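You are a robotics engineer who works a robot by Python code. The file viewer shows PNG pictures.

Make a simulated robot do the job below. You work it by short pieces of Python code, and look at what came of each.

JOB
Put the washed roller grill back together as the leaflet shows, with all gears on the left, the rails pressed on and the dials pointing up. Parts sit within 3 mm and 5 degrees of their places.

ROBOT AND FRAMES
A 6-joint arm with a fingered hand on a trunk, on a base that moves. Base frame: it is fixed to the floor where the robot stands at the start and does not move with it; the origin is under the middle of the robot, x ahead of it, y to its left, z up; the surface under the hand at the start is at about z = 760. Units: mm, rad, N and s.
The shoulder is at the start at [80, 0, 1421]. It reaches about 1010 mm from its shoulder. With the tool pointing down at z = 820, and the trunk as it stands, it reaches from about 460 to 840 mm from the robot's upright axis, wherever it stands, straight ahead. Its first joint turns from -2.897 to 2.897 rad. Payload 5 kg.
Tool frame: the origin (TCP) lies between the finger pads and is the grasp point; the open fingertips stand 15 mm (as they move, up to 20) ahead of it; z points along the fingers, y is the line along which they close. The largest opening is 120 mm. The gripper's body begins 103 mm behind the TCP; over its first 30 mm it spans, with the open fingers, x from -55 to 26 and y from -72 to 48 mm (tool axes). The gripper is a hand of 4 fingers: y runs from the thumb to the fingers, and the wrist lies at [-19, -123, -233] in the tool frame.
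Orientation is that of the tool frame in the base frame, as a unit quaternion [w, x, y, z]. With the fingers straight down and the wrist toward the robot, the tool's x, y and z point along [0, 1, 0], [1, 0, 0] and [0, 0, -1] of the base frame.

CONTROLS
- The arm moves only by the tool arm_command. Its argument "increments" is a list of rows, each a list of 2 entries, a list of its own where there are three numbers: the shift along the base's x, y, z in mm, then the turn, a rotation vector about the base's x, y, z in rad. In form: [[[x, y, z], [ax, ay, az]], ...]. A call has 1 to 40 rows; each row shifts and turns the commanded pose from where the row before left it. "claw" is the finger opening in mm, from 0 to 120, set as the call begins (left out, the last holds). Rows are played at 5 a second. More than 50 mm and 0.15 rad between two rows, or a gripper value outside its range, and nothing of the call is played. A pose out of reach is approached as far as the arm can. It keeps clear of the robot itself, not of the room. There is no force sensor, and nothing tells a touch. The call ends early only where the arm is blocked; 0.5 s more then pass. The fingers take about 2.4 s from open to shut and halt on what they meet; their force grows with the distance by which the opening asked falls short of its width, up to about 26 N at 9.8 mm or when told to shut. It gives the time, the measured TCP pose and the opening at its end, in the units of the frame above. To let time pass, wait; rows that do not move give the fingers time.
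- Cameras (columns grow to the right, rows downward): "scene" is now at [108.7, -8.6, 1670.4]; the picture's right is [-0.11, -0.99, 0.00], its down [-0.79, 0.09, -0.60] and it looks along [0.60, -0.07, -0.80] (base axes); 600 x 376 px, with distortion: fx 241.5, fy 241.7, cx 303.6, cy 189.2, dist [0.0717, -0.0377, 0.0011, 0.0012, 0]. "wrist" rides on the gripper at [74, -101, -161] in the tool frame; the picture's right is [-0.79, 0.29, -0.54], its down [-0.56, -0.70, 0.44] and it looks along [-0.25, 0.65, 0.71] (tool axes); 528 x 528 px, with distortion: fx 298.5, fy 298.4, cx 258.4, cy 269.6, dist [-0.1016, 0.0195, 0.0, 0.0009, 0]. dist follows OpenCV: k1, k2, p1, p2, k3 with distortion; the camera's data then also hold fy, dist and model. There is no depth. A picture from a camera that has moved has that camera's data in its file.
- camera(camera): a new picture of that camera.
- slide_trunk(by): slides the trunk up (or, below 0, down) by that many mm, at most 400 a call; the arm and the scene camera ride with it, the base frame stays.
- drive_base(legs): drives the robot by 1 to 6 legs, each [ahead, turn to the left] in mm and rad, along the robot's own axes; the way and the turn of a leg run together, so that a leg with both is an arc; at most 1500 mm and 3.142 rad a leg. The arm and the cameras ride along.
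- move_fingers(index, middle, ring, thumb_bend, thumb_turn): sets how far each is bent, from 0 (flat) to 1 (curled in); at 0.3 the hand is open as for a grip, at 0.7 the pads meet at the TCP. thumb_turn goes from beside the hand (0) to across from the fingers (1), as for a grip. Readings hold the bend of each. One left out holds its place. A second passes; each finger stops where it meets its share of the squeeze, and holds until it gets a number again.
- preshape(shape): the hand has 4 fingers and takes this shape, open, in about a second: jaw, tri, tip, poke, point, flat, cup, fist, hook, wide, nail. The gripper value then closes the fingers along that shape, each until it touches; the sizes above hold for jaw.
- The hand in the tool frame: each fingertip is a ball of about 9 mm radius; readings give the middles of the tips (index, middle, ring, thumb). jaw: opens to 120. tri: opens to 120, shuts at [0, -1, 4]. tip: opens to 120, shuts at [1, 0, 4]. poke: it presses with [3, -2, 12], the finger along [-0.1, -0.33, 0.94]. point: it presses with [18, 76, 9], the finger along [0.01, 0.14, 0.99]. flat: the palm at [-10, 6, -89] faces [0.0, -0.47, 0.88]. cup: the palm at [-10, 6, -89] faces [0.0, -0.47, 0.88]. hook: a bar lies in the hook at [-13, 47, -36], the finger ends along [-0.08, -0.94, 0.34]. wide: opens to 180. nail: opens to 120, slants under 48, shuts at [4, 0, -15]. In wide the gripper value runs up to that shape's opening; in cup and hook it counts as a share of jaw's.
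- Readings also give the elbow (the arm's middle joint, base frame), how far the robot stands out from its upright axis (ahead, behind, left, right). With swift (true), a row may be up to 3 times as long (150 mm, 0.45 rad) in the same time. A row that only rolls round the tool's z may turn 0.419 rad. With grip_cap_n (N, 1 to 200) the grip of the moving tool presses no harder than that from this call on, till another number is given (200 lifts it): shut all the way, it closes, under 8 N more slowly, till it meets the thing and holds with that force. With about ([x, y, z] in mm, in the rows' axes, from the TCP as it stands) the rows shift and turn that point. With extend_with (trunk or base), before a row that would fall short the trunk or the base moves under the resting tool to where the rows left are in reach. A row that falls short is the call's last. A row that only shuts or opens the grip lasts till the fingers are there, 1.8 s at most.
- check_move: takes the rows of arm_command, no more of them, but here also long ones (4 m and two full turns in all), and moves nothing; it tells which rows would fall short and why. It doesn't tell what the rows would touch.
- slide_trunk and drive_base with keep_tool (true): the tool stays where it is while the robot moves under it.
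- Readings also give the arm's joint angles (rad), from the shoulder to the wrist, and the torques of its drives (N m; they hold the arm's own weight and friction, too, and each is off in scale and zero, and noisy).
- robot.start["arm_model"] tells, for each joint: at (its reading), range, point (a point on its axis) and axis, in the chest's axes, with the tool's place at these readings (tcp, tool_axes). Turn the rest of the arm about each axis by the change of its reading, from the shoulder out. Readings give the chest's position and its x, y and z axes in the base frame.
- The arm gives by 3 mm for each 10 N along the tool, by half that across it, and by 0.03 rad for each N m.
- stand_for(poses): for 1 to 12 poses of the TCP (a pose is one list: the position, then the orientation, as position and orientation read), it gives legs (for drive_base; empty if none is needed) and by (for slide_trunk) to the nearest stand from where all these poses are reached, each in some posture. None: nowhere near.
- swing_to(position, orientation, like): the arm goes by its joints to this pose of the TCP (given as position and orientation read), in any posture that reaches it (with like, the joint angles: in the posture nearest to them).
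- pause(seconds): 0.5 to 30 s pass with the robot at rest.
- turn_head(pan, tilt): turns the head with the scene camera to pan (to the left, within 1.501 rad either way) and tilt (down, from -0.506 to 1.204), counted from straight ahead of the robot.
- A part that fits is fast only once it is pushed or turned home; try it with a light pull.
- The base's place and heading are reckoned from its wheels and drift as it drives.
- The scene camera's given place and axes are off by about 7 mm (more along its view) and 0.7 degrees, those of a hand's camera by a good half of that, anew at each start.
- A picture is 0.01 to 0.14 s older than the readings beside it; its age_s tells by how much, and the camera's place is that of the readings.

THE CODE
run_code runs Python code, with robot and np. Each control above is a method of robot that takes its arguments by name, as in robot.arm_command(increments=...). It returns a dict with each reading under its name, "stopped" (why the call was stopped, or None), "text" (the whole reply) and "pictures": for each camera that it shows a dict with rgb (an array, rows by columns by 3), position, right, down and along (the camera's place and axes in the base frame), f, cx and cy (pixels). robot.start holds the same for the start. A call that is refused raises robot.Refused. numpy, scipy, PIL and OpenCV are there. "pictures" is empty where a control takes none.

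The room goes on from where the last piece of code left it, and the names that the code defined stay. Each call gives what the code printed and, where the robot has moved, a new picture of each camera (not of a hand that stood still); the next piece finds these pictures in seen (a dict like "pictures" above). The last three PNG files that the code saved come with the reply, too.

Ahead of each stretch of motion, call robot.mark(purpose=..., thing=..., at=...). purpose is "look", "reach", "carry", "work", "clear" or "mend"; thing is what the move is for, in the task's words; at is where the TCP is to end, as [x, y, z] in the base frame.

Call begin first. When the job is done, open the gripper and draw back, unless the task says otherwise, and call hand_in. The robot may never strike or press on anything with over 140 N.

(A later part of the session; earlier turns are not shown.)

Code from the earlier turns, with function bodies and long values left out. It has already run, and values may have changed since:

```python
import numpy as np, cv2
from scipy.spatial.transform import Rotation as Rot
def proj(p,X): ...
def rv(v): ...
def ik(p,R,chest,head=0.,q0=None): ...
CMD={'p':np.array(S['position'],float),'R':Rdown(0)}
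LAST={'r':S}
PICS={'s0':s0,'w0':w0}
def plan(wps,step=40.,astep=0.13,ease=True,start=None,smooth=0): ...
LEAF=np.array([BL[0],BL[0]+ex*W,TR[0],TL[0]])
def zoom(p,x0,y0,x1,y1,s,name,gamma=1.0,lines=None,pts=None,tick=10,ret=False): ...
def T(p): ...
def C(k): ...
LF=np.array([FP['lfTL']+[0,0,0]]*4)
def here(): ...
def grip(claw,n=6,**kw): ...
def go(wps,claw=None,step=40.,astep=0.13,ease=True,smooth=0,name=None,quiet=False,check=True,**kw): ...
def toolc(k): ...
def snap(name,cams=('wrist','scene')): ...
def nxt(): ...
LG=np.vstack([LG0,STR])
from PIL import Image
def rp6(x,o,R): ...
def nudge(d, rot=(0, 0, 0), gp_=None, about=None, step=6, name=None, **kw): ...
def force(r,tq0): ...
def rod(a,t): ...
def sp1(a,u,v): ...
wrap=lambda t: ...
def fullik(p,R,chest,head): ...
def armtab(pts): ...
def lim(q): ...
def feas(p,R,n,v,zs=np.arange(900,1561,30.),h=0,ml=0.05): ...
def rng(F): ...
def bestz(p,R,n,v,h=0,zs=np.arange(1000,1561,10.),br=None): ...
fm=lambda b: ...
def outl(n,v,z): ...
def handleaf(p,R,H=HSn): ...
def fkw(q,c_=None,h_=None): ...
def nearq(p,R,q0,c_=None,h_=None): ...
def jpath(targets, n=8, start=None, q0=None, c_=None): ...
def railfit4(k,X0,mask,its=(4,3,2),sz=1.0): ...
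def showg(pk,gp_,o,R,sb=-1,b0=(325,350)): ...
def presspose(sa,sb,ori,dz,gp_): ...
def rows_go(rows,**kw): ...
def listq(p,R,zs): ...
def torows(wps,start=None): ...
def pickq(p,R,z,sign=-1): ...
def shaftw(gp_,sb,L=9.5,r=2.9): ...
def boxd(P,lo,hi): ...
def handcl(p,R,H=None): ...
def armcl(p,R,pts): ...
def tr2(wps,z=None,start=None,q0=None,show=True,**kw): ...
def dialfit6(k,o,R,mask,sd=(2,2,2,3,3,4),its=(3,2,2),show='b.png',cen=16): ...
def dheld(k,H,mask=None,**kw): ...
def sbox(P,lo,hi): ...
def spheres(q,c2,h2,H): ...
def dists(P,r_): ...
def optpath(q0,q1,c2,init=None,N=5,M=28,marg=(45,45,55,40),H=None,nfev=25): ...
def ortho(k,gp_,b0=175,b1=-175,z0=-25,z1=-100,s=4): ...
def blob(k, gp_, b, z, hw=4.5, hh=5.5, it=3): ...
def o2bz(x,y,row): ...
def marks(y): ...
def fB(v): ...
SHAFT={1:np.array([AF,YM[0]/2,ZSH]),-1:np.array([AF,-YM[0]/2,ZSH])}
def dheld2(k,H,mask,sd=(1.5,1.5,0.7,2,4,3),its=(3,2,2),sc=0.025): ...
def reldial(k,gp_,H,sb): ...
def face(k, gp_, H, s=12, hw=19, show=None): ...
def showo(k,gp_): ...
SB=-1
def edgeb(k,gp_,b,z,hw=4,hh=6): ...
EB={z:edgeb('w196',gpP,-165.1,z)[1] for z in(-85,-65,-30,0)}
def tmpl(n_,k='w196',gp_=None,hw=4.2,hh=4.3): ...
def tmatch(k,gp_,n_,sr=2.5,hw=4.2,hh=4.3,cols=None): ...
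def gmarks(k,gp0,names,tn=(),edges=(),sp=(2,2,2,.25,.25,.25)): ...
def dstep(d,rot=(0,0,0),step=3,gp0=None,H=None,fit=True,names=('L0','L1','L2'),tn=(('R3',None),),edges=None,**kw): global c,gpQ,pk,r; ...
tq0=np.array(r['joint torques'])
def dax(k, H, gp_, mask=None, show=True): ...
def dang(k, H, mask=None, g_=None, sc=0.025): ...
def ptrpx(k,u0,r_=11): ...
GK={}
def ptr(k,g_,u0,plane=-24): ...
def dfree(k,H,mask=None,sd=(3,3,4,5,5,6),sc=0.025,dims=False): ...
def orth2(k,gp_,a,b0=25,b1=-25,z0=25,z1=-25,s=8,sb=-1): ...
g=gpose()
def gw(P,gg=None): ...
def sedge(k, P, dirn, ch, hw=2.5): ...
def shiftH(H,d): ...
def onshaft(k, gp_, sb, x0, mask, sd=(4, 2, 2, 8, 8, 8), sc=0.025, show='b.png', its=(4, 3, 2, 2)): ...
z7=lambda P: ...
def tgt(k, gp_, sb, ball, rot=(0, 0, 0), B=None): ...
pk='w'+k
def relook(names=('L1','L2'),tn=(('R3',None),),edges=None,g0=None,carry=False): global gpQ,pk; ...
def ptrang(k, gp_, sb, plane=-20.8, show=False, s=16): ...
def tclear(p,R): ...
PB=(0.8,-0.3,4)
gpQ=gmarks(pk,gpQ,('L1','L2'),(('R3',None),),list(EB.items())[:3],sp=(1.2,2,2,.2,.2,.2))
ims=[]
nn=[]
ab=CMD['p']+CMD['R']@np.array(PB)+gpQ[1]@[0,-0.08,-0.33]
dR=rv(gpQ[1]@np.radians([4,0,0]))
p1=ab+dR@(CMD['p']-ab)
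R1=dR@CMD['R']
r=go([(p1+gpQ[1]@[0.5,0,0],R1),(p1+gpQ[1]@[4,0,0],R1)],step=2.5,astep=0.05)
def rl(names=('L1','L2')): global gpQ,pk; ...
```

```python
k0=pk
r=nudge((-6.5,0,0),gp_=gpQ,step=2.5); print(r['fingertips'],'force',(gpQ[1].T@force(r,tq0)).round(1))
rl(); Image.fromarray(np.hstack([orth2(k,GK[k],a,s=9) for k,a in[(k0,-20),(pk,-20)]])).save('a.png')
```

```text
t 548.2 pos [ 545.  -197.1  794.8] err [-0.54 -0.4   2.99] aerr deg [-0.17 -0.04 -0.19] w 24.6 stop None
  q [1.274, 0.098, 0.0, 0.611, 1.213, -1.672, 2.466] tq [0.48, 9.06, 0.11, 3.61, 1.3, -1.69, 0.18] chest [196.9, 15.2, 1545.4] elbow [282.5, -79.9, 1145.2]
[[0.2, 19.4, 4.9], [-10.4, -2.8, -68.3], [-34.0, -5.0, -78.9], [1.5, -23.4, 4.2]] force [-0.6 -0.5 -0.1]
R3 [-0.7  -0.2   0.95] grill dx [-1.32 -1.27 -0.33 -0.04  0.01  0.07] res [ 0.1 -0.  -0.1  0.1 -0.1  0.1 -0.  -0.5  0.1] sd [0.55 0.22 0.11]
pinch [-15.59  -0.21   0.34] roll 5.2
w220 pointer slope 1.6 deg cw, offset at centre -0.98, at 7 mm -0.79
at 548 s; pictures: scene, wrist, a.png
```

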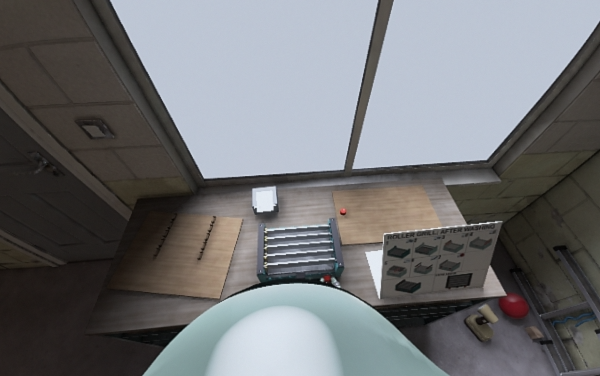

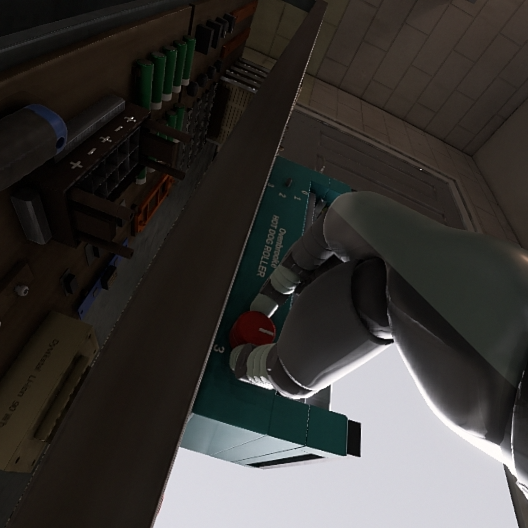

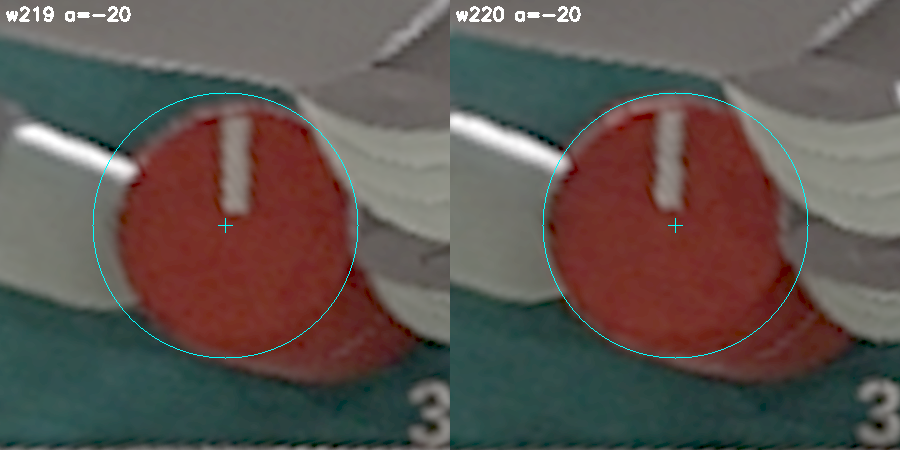

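```python
k0=pk
robot.mark(purpose='work',thing='dial 1',at=(CMD['p']+gpQ[1]@[4,0,0]).round(1).tolist())
r=grip(0,2,grip_cap_n=25)
r=nudge((10.5,0,0),gp_=gpQ,step=3); print(r['fingertips'],'force',(gpQ[1].T@force(r,tq0)).round(1))
rl(); Image.fromarray(np.hstack([orth2(k,GK[k],a,s=9) for k,a in[('w219',-20),(pk,-20),(pk,0)]])).save('a.png')
```

```text
t 548.9 pos [ 545.  -197.2  794.6] err [-0.54 -0.5   2.79] aerr deg [-0.17 -0.04 -0.19] w 23.1 stop None
  q [1.272, 0.098, 0.0, 0.611, 1.213, -1.672, 2.466] tq [0.96, 8.27, -0.43, 3.51, 1.2, -1.78, 0.22] chest [197.0, 15.2, 1545.4] elbow [282.5, -79.9, 1145.2]
  tips [[0.2, 19.4, 4.9], [-10.4, -2.8, -68.3], [-33.4, -5.0, -77.6], [-0.1, -22.3, 3.0]] bend [0.62, 1.0, 1.0, 0.62, 1.0]
t 550.0 pos [ 548.2 -198.8  794.6] err [-7.52  0.46  2.75] aerr deg [-0.06  0.11 -0.11] w 23.5 stop None
  q [1.255, 0.105, 0.0, 0.602, 1.225, -1.66, 2.471] tq [-2.08, 10.78, -0.42, 4.97, 3.0, -1.0, -0.03] chest [193.3, 15.4, 1545.4] elbow [285.5, -83.3, 1141.5]
[[2.2, 18.4, 3.2], [-11.1, -3.0, -69.8], [-33.0, -5.3, -77.9], [1.5, -23.5, 3.0]] force [-16.6  -2.4   1.7]
R3 [-0.6  -0.2   0.97] grill dx [ 0.55 -0.37 -0.14  0.02 -0.01 -0.04] res [-0.2 -0.1  0.2  0.   0.   0.   0.2 -0.5  0.3] sd [0.55 0.22 0.11]
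pinch [-12.11  -0.3    0.29] roll 5.3
w221 pointer slope 0.4 deg cw, offset at centre 0.27, at 7 mm 0.32
at 550 s; pictures: scene, wrist, a.png
```

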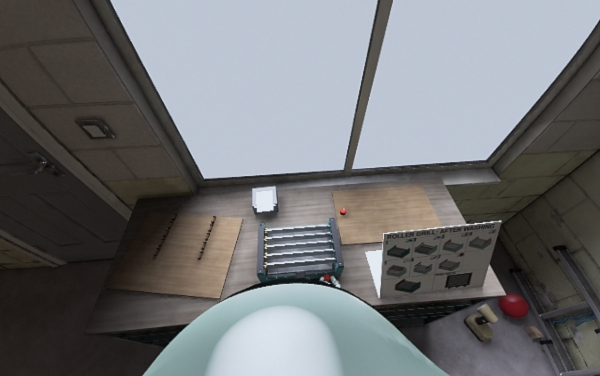

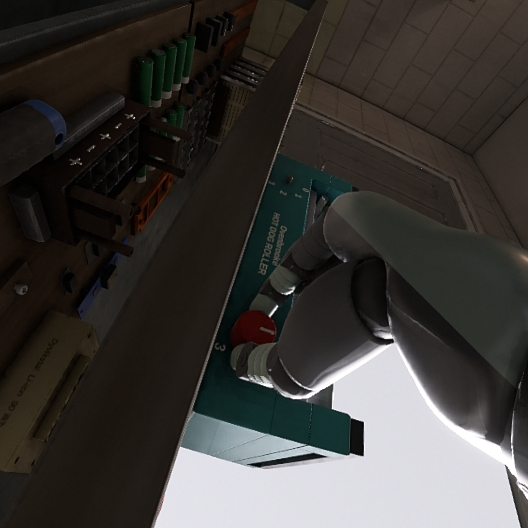

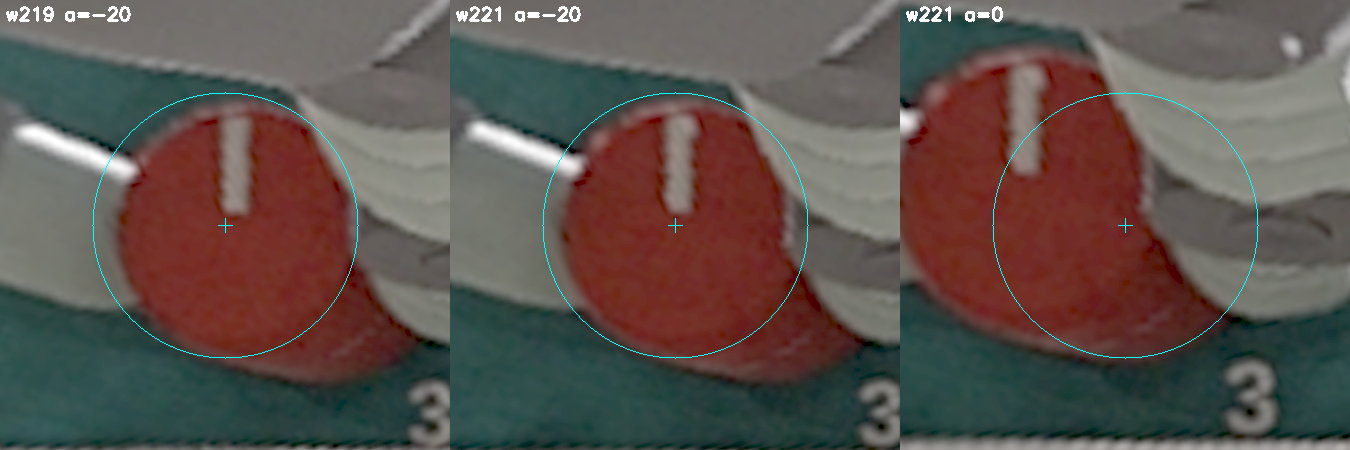

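```python
k0=pk
r=nudge((4,0,0),gp_=gpQ,step=2); print(r['fingertips'],'force',(gpQ[1].T@force(r,tq0)).round(1))
rl(); Image.fromarray(np.hstack([orth2(k,GK[k],a,s=9) for k,a in[(k0,-20),(pk,-20),(pk,0)]])).save('a.png')
```

```text
t 550.7 pos [ 548.3 -198.3  793.4] err [-11.3    1.94   1.53] aerr deg [-0.09  0.05 -0.29] w 24.1 stop None
  q [1.25, 0.105, 0.0, 0.6, 1.23, -1.655, 2.471] tq [-3.66, 10.99, -0.54, 4.54, 3.31, -0.59, -0.14] chest [191.4, 16.1, 1545.7] elbow [285.5, -83.3, 1141.5]
[[2.2, 18.4, 3.2], [-11.1, -3.0, -69.8], [-33.0, -5.3, -77.9], [1.5, -23.5, 3.0]] force [-24.1  -4.6   4.1]
R3 [ 0.5  -0.3   0.95] grill dx [-0.69  0.2  -0.36  0.    0.02  0.06] res [ 0.  -0.3 -0.   0.4  0.  -0.   0.4 -0.6  0.2] sd [0.55 0.22 0.11]
pinch [-11.42  -0.2    0.54] roll 5.3
w222 pointer slope -0.3 deg cw, offset at centre 0.38, at 7 mm 0.34
at 551 s; pictures: scene, wrist, a.png
```

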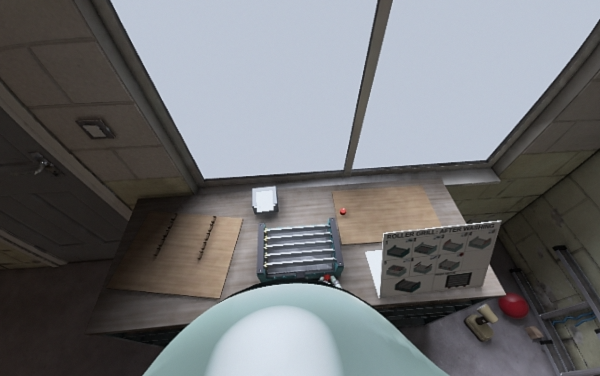

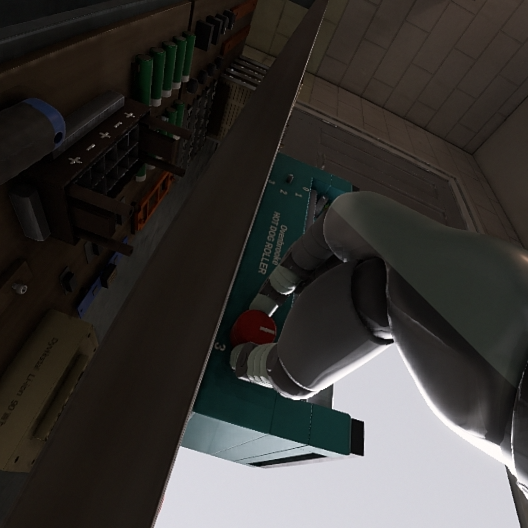

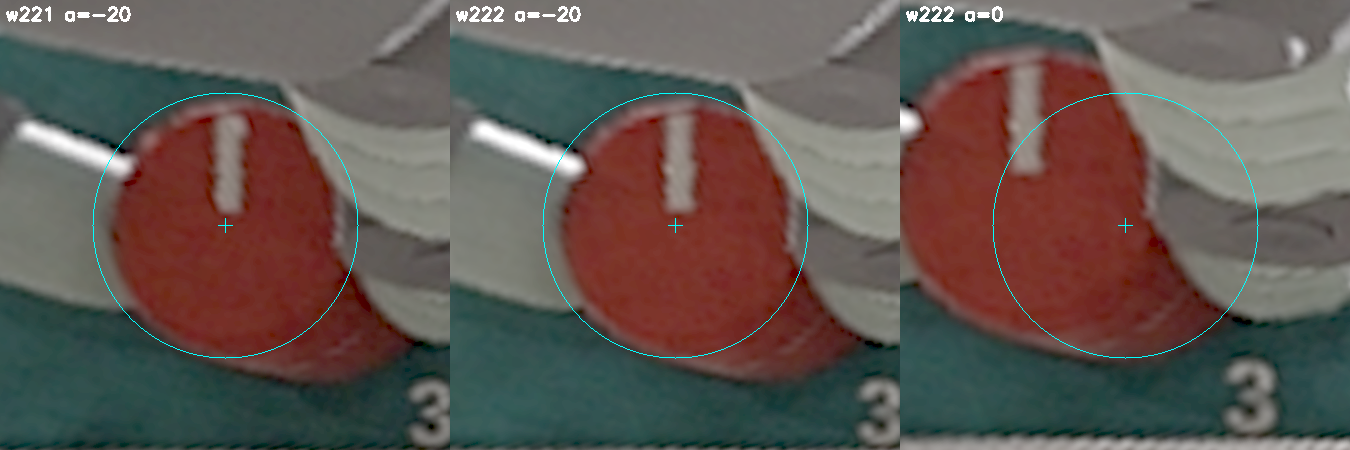

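```python
k0=pk
r=nudge((-14.5,0,0),gp_=gpQ,step=4); print(r['fingertips'],'force',(gpQ[1].T@force(r,tq0)).round(1))
rl(); Image.fromarray(np.hstack([orth2(k,GK[k],a,s=9) for k,a in[(k0,-20),(pk,-20),(pk,0)]])).save('a.png')
```

```text
t 552.1 pos [ 544.2 -196.6  794.4] err [-1.34  0.11  2.59] aerr deg [ 0.08 -0.07 -0.14] w 23.5 stop None
  q [1.274, 0.105, 0.0, 0.597, 1.211, -1.674, 2.464] tq [1.01, 8.79, -0.17, 3.61, 1.08, -1.74, 0.21] chest [196.1, 15.4, 1546.3] elbow [285.3, -84.2, 1146.3]
[[2.2, 18.4, 3.2], [-11.1, -3.0, -69.8], [-33.0, -5.3, -77.9], [0.0, -22.2, 3.6]] force [ 2.   0.2 -0.4]
R3 [-0.7   0.2   0.88] grill dx [ 1.81  0.09  0.37 -0.01 -0.   -0.13] res [ 0.  -0.1  0.  -0.1  0.   0.   0.2 -0.4  0.4] sd [0.55 0.22 0.11]
pinch [-15.26  -0.34  -0.1 ] roll 5.6
w223 pointer slope -0.6 deg cw, offset at centre -1.06, at 7 mm -1.13
at 552 s; pictures: scene, wrist, a.png
```

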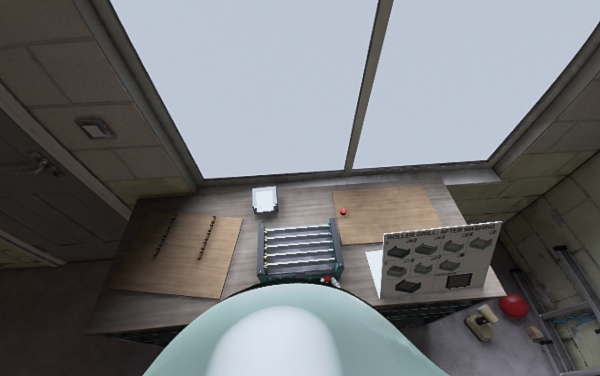

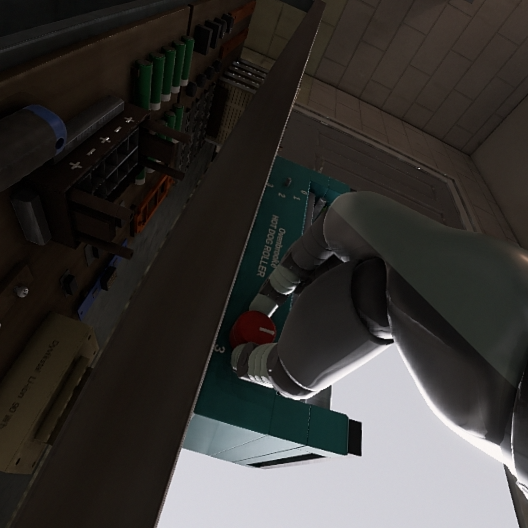

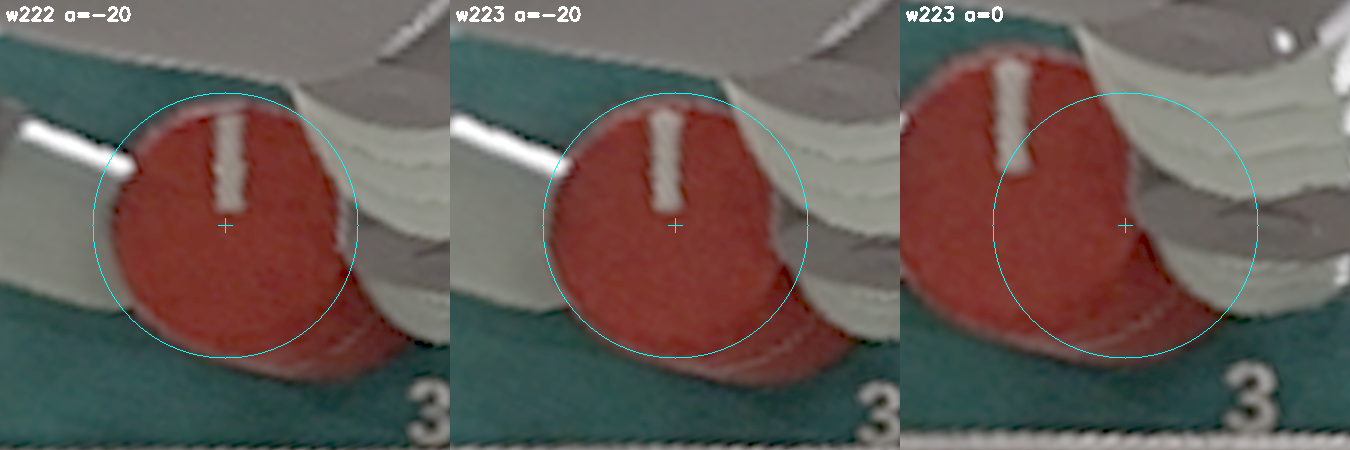

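```python
print(LEAF if np.size(LEAF)<40 else type(LEAF)); print(np.shape(LF),np.shape(LG))
Lc=np.array(LG).mean(0); print(Lc,T(Lc)); out=[]
for k in PICS:
    try: c=C(k)
    except Exception: continue
    d=Lc-c['position']; dist=np.linalg.norm(d)
    if d@c['along']<0.7*dist: continue
    u=proj(c,Lc[None])[0]; H_,W_=c['rgb'].shape[:2]
    if 20<u[0]<W_-20 and 20<u[1]<H_-20: out.append((round(dist/c['f'],2),k,u.round(0),T(c['position']).round(0)))
out.sort(key=lambda t:t[0])
for o_ in out[:25]: print(o_)
```

```text
[[ 425.52 -365.53  775.4 ]
 [ 322.17 -753.47  807.24]
 [ 491.86 -803.54 1025.08]
 [ 595.21 -415.61  993.25]]
(4, 3) (1740, 3)
[ 460.05 -592.56  881.32] [ 589.87 -463.48  881.32]
(np.float64(0.98), 'w177', array([214.,  29.]), array([ 859., -374.,  956.]))
(np.float64(1.01), 'w173', array([210.,  61.]), array([ 860., -379.,  985.]))
(np.float64(1.38), 'w2', array([219., 205.]), array([ 467., -182., 1155.]))
(np.float64(1.51), 'w172', array([158., 235.]), array([ 861., -380., 1232.]))
(np.float64(1.7), 'w89', array([331., 149.]), array([ 722.,   -0., 1044.]))
(np.float64(1.7), 'w90', array([331., 149.]), array([ 723.,   -0., 1044.]))
(np.float64(1.71), 'w20', array([472., 342.]), array([ 967., -253., 1153.]))
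(np.float64(1.71), 'w83', array([336., 149.]), array([ 731.,    0., 1044.]))
(np.float64(1.71), 'w84', array([336., 149.]), array([ 731.,    0., 1044.]))
(np.float64(1.71), 'w165', array([370., 162.]), array([ 749.,   -9., 1048.]))
(np.float64(1.71), 'w166', array([370., 161.]), array([ 749.,   -9., 1047.]))
(np.float64(1.71), 'w167', array([369., 162.]), array([ 749.,   -8., 1048.]))
(np.float64(1.72), 'w168', array([369., 163.]), array([ 749.,   -7., 1051.]))
(np.float64(1.73), 'w88', array([316., 156.]), array([ 715.,   -4., 1080.]))
(np.float64(1.73), 'w169', array([450., 311.]), array([ 770., -163., 1261.]))
(np.float64(1.74), 'w82', array([323., 153.]), array([ 740.,   -9., 1083.]))
(np.float64(1.74), 'w157', array([379., 172.]), array([ 769.,   -7., 1052.]))
(np.float64(1.74), 'w158', array([379., 172.]), array([ 770.,   -6., 1051.]))
(np.float64(1.74), 'w159', array([381., 170.]), array([ 770.,   -7., 1048.]))
(np.float64(1.75), 'w21', array([438., 349.]), array([ 968., -254., 1173.]))
(np.float64(1.75), 'w156', array([377., 175.]), array([ 771.,   -6., 1057.]))
(np.float64(1.76), 'w95', array([355., 165.]), array([ 769.,    2., 1047.]))
(np.float64(1.76), 'w96', array([355., 165.]), array([ 769.,    2., 1048.]))
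(np.float64(1.76), 'w155', array([374., 175.]), array([ 774.,   -6., 1060.]))
(np.float64(1.77), 'w154', array([371., 180.]), array([ 771.,   -5., 1068.]))
at 552 s; pictures: none, as the robot has not moved
```

```python
c=C('w2'); Q=np.array(LEAF); u=proj(c,Q); print(u)
xx,yy=np.meshgrid(np.linspace(-0.02,1.02,1400),np.linspace(1.03,-0.03,900))
P=(Q[0][None]*((1-xx)*(1-yy)).reshape(-1,1)+Q[1][None]*(xx*(1-yy)).reshape(-1,1)+Q[2][None]*(xx*yy).reshape(-1,1)+Q[3][None]*((1-xx)*yy).reshape(-1,1))
c0=PICS['w2']; u=proj(c,P).astype(np.float32); im=cv2.remap(c['rgb'],u[:,0].reshape(xx.shape),u[:,1].reshape(xx.shape),cv2.INTER_LANCZOS4)
Image.fromarray(im).save('a.png'); Image.fromarray(cv2.resize(c['rgb'],None,fx=2,fy=2,interpolation=cv2.INTER_CUBIC)).save('b.png')
```

```text
[[ 71.9  355.84]
 [292.16 252.38]
 [334.06  93.79]
 [ 27.63  52.44]]
at 552 s; pictures: a.png, b.png
```

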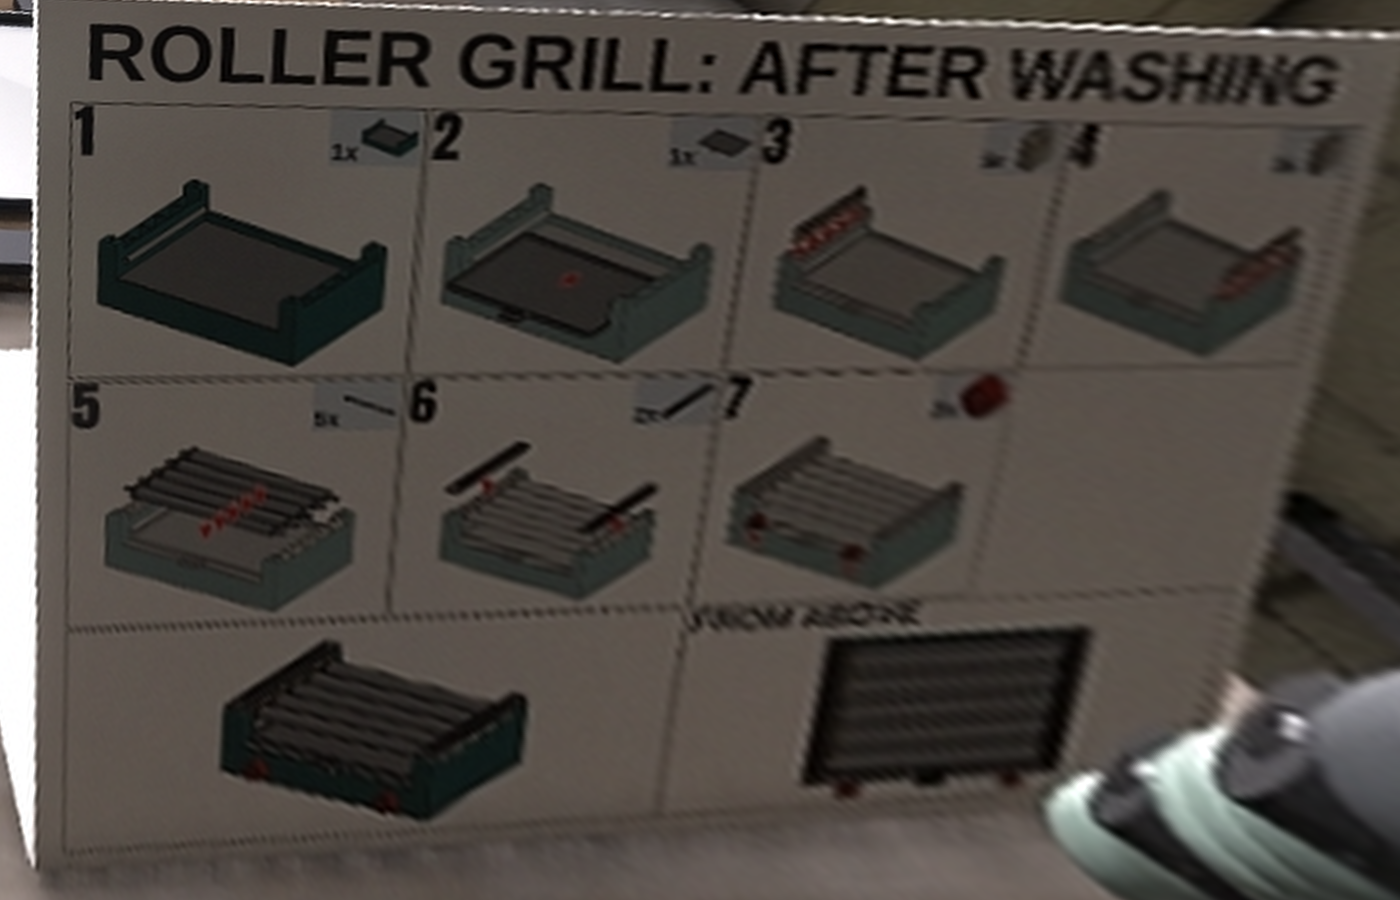

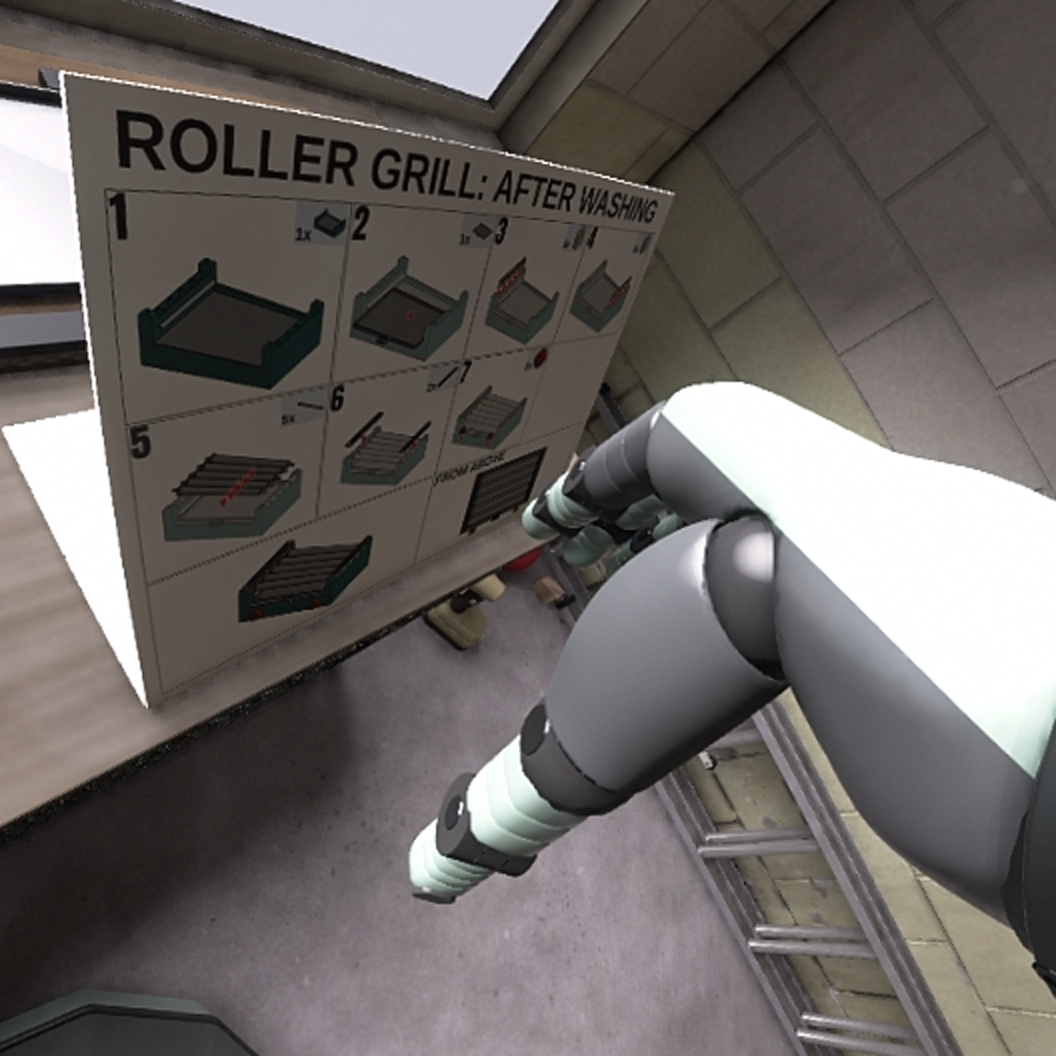

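```python
k0='w222'
robot.mark(purpose='work',thing='dial 1',at=(CMD['p']+gpQ[1]@[4,0,0]).round(1).tolist())
r=nudge((18.5,0.8,-0.6),gp_=gpQ,step=4,claw=0,grip_cap_n=200); print(r['fingertips'],'force',(gpQ[1].T@force(r,tq0)).round(1))
rl(); Image.fromarray(np.hstack([orth2(k,GK[k],a,s=9) for k,a in[(k0,-20),(pk,-20),(pk,0)]])).save('a.png'); print('grill vs gpose',(g[1].T@(gpQ[0]+gpQ[1]@SHAFT[SB]-g[0]-g[1]@SHAFT[SB])).round(2))
```

```text
t 553.8 pos [ 554.  -200.2  793.4] err [-9.67  0.29  2.12] aerr deg [ 0.05  0.04 -0.47] w 22.4 stop None
  q [1.234, 0.119, 0.0, 0.572, 1.244, -1.642, 2.466] tq [-3.89, 11.75, -0.48, 4.79, 3.39, -1.54, -0.19] chest [193.3, 14.9, 1546.3] elbow [287.2, -84.1, 1146.8]
[[2.4, 17.7, 4.1], [-11.1, -3.0, -69.8], [-33.0, -5.3, -77.9], [-1.4, -23.0, 3.1]] force [-22.2  -5.5   0.7]
R3 [-2.5   0.2   0.49] grill dx [ 1.16 -1.77  0.43  0.18 -0.15  0.51] res [-0.5  0.3 -0.4  0.1  0.9 -1.6  0.9  0.8  0.9] sd [0.53 0.21 0.11]
pinch [-8.49  1.84 -0.2 ] roll 5.5
w224 pointer slope -4.4 deg cw, offset at centre 1.17, at 7 mm 0.64
grill vs gpose [2.75 0.73 2.12]
at 554 s; pictures: scene, wrist, a.png
```

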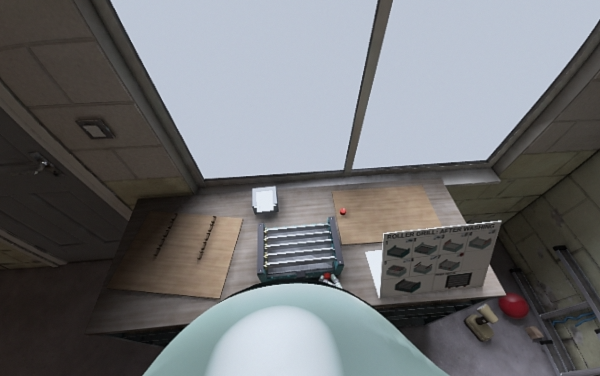

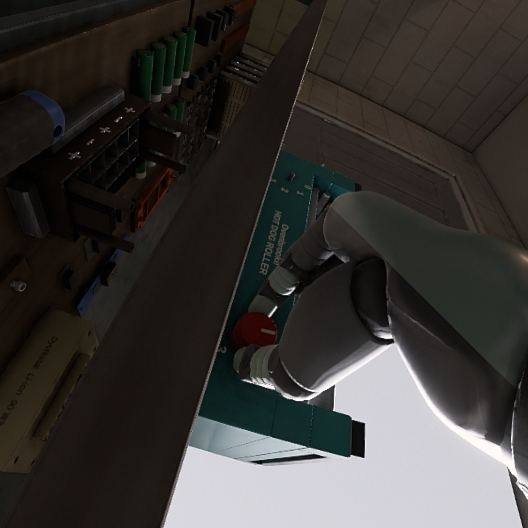

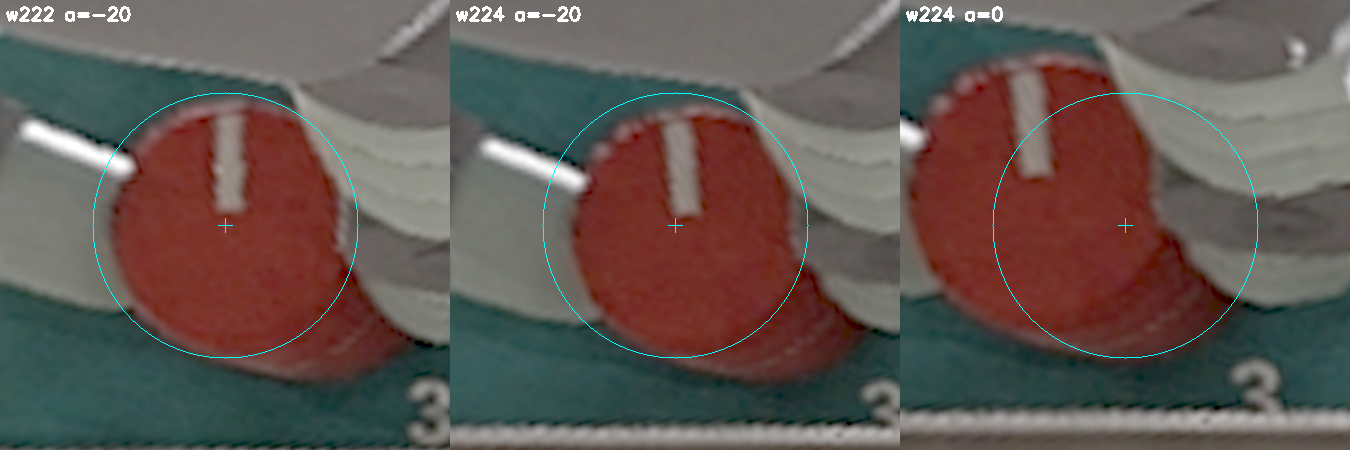

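```python
k0=pk
r=nudge((-8.0,-1.2,0.3),gp_=gpQ,step=3.5,claw=0,grip_cap_n=12); print(r['fingertips'],'force',(gpQ[1].T@force(r,tq0)).round(1))
k=nxt(); snap(k); pk='w'+k
Image.fromarray(showo(pk,gpQ)).save('a.png')
```

```text
t 554.9 pos [ 553.  -201.3  792.6] err [-2.61 -1.55  1.07] aerr deg [0.12 0.08 0.03] w 24.6 stop None
  q [1.244, 0.124, 0.0, 0.567, 1.232, -1.651, 2.461] tq [0.0, 11.11, -0.02, 3.87, 1.86, -1.58, 0.07] chest [195.9, 16.1, 1545.3] elbow [284.2, -91.6, 1144.9]
[[1.2, 18.9, 4.2], [-11.1, -3.0, -69.8], [-33.0, -5.3, -77.9], [-1.4, -23.0, 3.1]] force [-4.4 -0.2 -0.4]
at 555 s; pictures: scene, wrist, a.png
```

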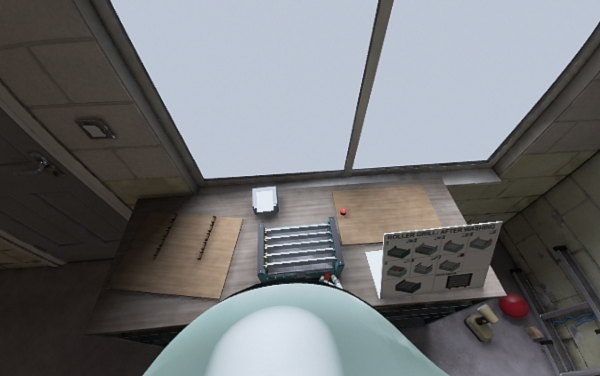

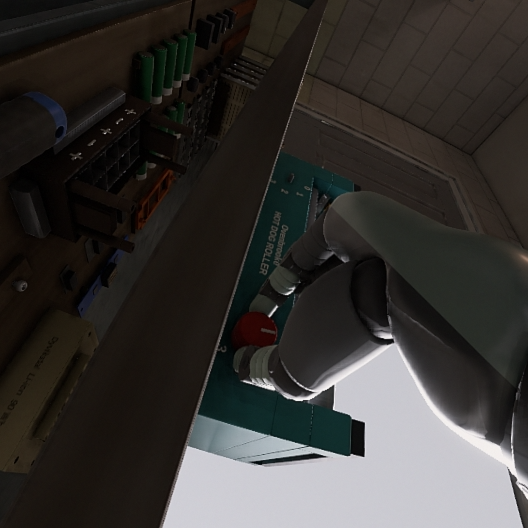

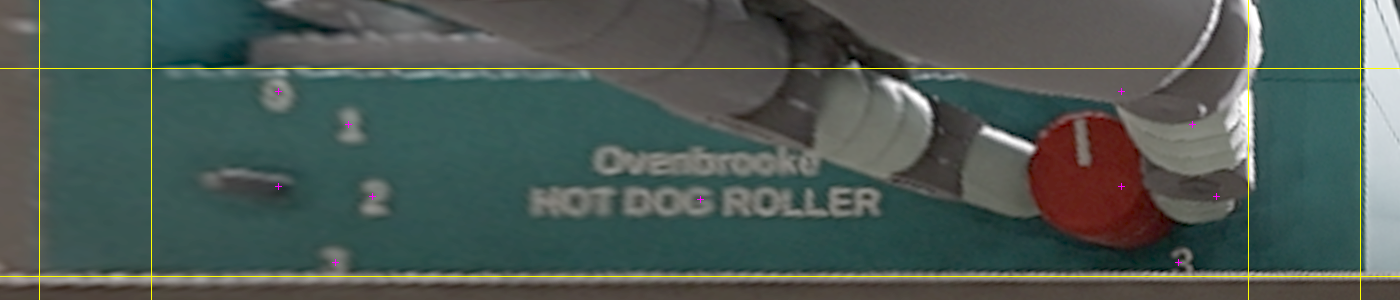

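```python
gpQ=gmarks(pk,gpQ,('L0','L1','L2','T'),(),list(EB.items())[:3],sp=(4,3,1.5,.15,.15,1.0)); GK[pk]=gpQ
print('grill vs gpose',(g[1].T@(gpQ[0]+gpQ[1]@SHAFT[SB]-g[0]-g[1]@SHAFT[SB])).round(2),np.degrees(g[1].T@Rot.from_matrix(gpQ[1]@g[1].T).as_rotvec()).round(2))
pt,Rt=toolc(pk); print('pinch',(gpQ[1].T@(pt+Rt@PB-gpQ[0])-SHAFT[SB]).round(2),(gpQ[1].T@Rt).round(3)); ptrang(pk,gpQ,SB,-20)
Image.fromarray(np.hstack([orth2(k,GK[k],a,s=9) for k,a in[('w222',-20),(pk,-20),(pk,0)]])).save('a.png')
nn=[cv2.resize((255*(C(k)['rgb'][315:345,245:285]/255.)**.6).astype(np.uint8),None,fx=8,fy=8,interpolation=cv2.INTER_NEAREST) for k in('w219','w222','w224',pk)]; Image.fromarray(np.hstack(nn)).save('b.png')
```

```text
grill dx [ 0.16 -0.28 -0.43  0.1  -0.05  0.06] res [-3.9 -0.7  2.3  0.3  1.4 -0.   0.1  0.4 -0.3 -0.6  1.1] sd [0.98 0.31 0.33]
grill vs gpose [2.91 0.45 1.69] [ 0.23 -0.43  0.32]
pinch [-9.4   0.75 -0.08] [[-0.27 -0.    0.96]
 [ 0.09  1.    0.02]
 [-0.96  0.09 -0.27]]
w225 pointer slope -6.8 deg cw, offset at centre 1.76, at 7 mm 0.93
at 555 s; pictures: a.png, b.png
```

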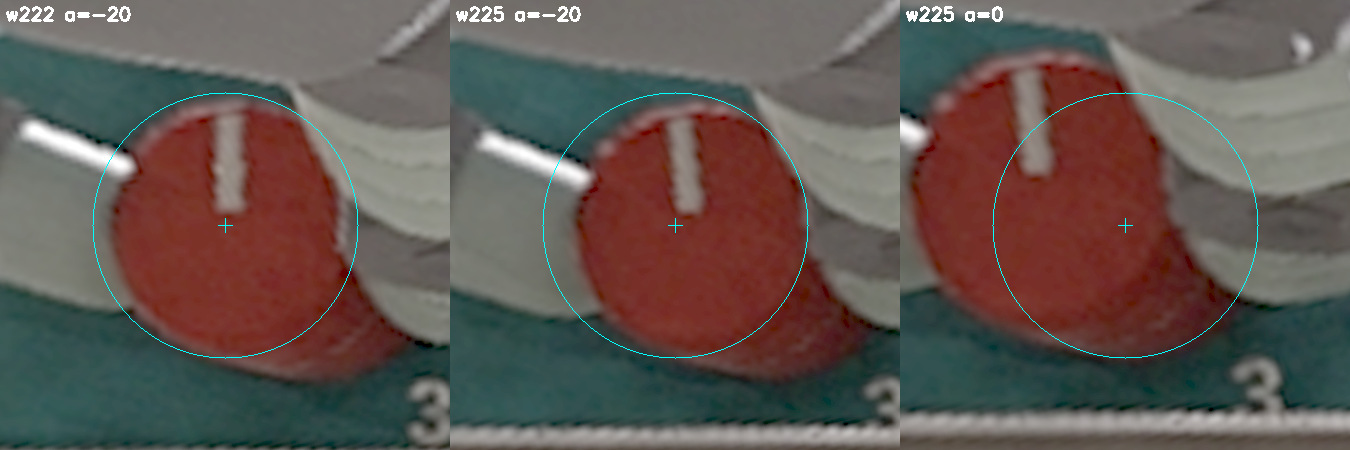

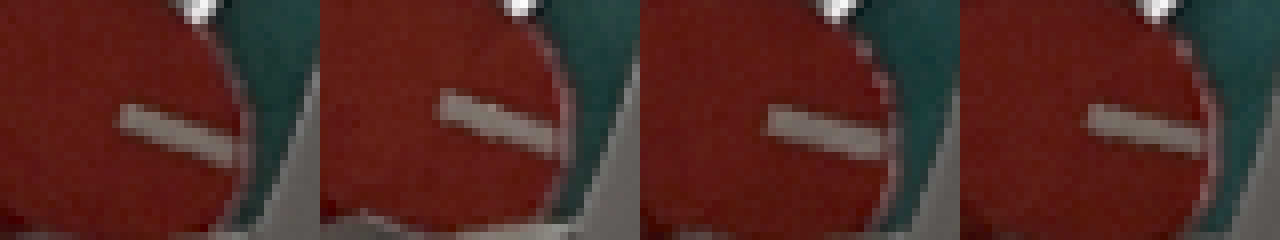

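```python
ab=CMD['p']+CMD['R']@np.array(PB)+gpQ[1]@[0,0,0]
dR=rv(gpQ[1]@np.radians([6.3,0,0])); p1=ab+dR@(CMD['p']-ab); R1=dR@CMD['R']; print(tclear(p1,R1))
r=go([(p1,R1)],astep=0.05); print(r['fingertips'],'force',(gpQ[1].T@force(r,tq0)).round(1))
k0=pk; k=nxt(); snap(k); pk='w'+k; GK[pk]=gpQ; ptrang(pk,gpQ,SB,-20)
Image.fromarray(np.hstack([orth2(k,GK[k],a,s=9) for k,a in[(k0,-20),(pk,-20),(pk,0)]])).save('a.png'); Image.fromarray(showo(pk,gpQ)).save('b.png')
```

```text
(np.float64(16.1), 12)
Traceback (most recent call last):
  File "code434", line 3, in <module>
    r=go([(p1,R1)],astep=0.05); print(r['fingertips'],'force',(gpQ[1].T@force(r,tq0)).round(1))
  File "code75", line 9, in go
    if e>1 or cl<12 or cg<10 or q[1]<-0.31 or q[3]<0.27: raise RuntimeError('plan refused at %s: err %.1f leaf %.0f grill %.0f q %s'%(T(p),e,cl,cg,q))
                                                         ^^^^^^^^^^^^^^^^^^^^^^^^^^^^^^^^^^^^^^^^^^^^^^^^^^^^^^^^^^^^^^^^^^^^^^^^^^^^^^^^^^^^^^^^^^^^^
RuntimeError: plan refused at [587.45 -59.36 791.53]: err 0.0 leaf 103 grill 130 q [ 1.24  0.26  0.    0.26  1.24 -1.64  2.36]
at 555 s; pictures: none, as the robot has not moved
```

```python
dR=rv(gpQ[1]@np.radians([6.2,1.2,0])); p1=ab+dR@(CMD['p']-ab); R1=dR@CMD['R']; print(tclear(p1,R1))
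r=go([(p1,R1)],astep=0.04); print(r['fingertips'],'force',(gpQ[1].T@force(r,tq0)).round(1))
k0=pk; k=nxt(); snap(k); pk='w'+k; GK[pk]=gpQ; ptrang(pk,gpQ,SB,-20)
Image.fromarray(np.hstack([orth2(k,GK[k],a,s=9) for k,a in[(k0,-20),(pk,-20),(pk,0)]])).save('a.png'); Image.fromarray(showo(pk,gpQ)).save('b.png')
```

```text
(np.float64(15.9), 12)
Traceback (most recent call last):
  File "code435", line 2, in <module>
    r=go([(p1,R1)],astep=0.04); print(r['fingertips'],'force',(gpQ[1].T@force(r,tq0)).round(1))
  File "code75", line 9, in go
    if e>1 or cl<12 or cg<10 or q[1]<-0.31 or q[3]<0.27: raise RuntimeError('plan refused at %s: err %.1f leaf %.0f grill %.0f q %s'%(T(p),e,cl,cg,q))
                                                         ^^^^^^^^^^^^^^^^^^^^^^^^^^^^^^^^^^^^^^^^^^^^^^^^^^^^^^^^^^^^^^^^^^^^^^^^^^^^^^^^^^^^^^^^^^^^^
RuntimeError: plan refused at [587.49 -59.42 791.6 ]: err 0.0 leaf 101 grill 129 q [ 1.24  0.27  0.    0.26  1.24 -1.64  2.39]
at 555 s; pictures: none, as the robot has not moved
```

```python
c_,h_=here(); q0=np.array(LAST['r']['joint angles']); print([j['range'] for j in robot.start['arm_model']['joints']] if 'joints' in robot.start['arm_model'] else robot.start['arm_model'])
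for rot in[(0,0,0),(3,0,0),(5,0,0),(6.2,0,0),(6.2,1.2,0),(6.2,-1.2,0),(6.2,0,-1),(6.2,0,-2),(6.2,3,0)]:
    dR=rv(gpQ[1]@np.radians(rot)); p1=ab+dR@(CMD['p']-ab); R1=dR@CMD['R']; q,e,pts=ik(p1,R1,c_,h_,q0); print(rot,q.round(2),round(e,2))
dR=rv(gpQ[1]@np.radians([6.2,0,0])); p1=ab+dR@(CMD['p']-ab); R1=dR@CMD['R']; rows,ps=plan([(p1,R1)],40,0.04); print(robot.check_move(increments=rows)['text'])
```

```text
{'at': [-0.21502, 0.47578, 0.0, 1.76261, -0.12881, -1.60361, 0.16842], 'range': [[-2.86234, 2.86234], [-1.15192, 2.16421], [0.0, 0.0], [0.03491, 2.56563], [-2.86234, 2.86234], [-2.00713, 2.00713], [-3.00197, 3.00197]], 'point': [[79.9, -0.1, 105.1], [79.9, -0.1, 0.1], [134.5, 11.9, -108.5], [295.7, 47.1, -344.1], [402.6, 70.4, -307.1], [579.9, 109.1, -164.0], [622.0, 109.2, -219.9]], 'axis': [[0.0001, 0.0, -1.0], [0.2134, -0.977, 0.0], [0.0, 0.0, 0.0], [0.2134, -0.977, 0.0], [0.7671, 0.1675, 0.6193], [0.1339, -0.9859, 0.1008], [0.6018, 0.0001, -0.7986]], 'slides': [False, False, False, False, False, False, False], 'tcp': [702.8, 128.6, -397.0], 'tool_axes': [[0.0, 1.0, 0.0001], [1.0, 0.0, 0.0], [0.0, 0.0001, -1.0]]}
(0, 0, 0) [ 1.23  0.13  0.    0.55  1.24 -1.64  2.45] 0.0
(3, 0, 0) [ 1.24  0.2   0.    0.4   1.25 -1.65  2.41] 0.0
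(5, 0, 0) [ 1.24  0.27  0.    0.24  1.25 -1.64  2.36] 1.4
(6.2, 0, 0) [ 1.24  0.27  0.    0.24  1.25 -1.65  2.38] 3.71
(6.2, 1.2, 0) [ 1.24  0.28  0.    0.24  1.24 -1.64  2.39] 0.67
(6.2, -1.2, 0) [ 1.24  0.27  0.    0.24  1.25 -1.65  2.36] 6.78
(6.2, 0, -1) [ 1.24  0.27  0.    0.24  1.26 -1.64  2.37] 2.32
(6.2, 0, -2) [ 1.25  0.26  0.    0.24  1.27 -1.63  2.37] 0.93
(6.2, 3, 0) [ 1.23  0.19  0.    0.44  1.24 -1.66  2.52] 0.0
every row is in reach
fingertips at the last pose, as now bent (base frame): [[562.0, -183.0, 795.0], [489.0, -194.0, 821.0], [486.0, -200.0, 843.0], [552.0, -223.0, 790.0]]
at 555 s; pictures: scene, wrist
```

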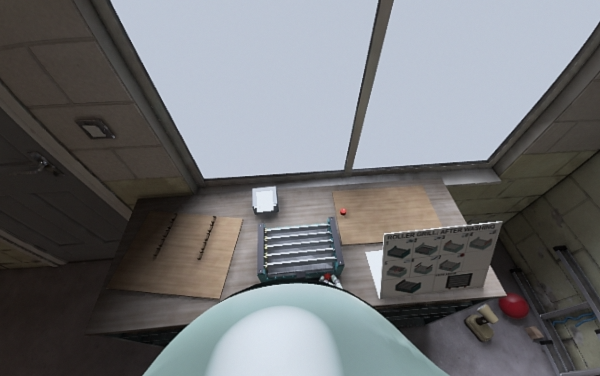

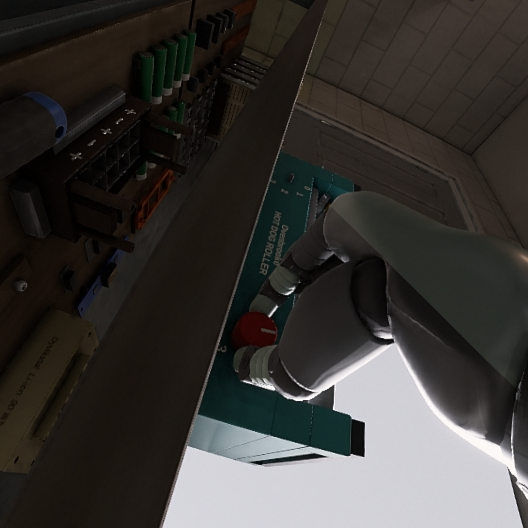

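```python
dR=rv(gpQ[1]@np.radians([6.2,2.8,0])); p1=ab+dR@(CMD['p']-ab)+gpQ[1]@[0.4,0,0]; R1=dR@CMD['R']; print(tclear(p1,R1))
r=go([(p1,R1)],astep=0.04); print(r['fingertips'],'force',(gpQ[1].T@force(r,tq0)).round(1))
k0=pk; k=nxt(); snap(k); pk='w'+k; GK[pk]=gpQ; ptrang(pk,gpQ,SB,-20)
Image.fromarray(np.hstack([orth2(k,GK[k],a,s=9) for k,a in[(k0,-20),(pk,-20),(pk,0)]])).save('a.png'); Image.fromarray(showo(pk,gpQ)).save('b.png')
```

```text
(np.float64(15.6), 12)
t 556.1 pos [ 553.4 -201.3  793.1] err [-2.64 -1.23  1.39] aerr deg [-0.04 -0.15 -0.16] w 25.2 stop None
  q [1.241, 0.192, 0.0, 0.433, 1.239, -1.66, 2.51] tq [0.12, 11.39, -0.46, 3.17, 1.52, -1.67, 0.09] chest [196.2, 15.1, 1547.0] elbow [291.7, -114.9, 1155.9]
[[1.2, 18.9, 4.2], [-11.1, -3.0, -69.8], [-33.0, -5.3, -77.9], [-0.4, -23.4, 2.9]] force [-2.4 -0.4 -0.4]
w226 pointer slope 1.2 deg cw, offset at centre 0.06, at 7 mm 0.20
at 556 s; pictures: scene, wrist, a.png, b.png
```

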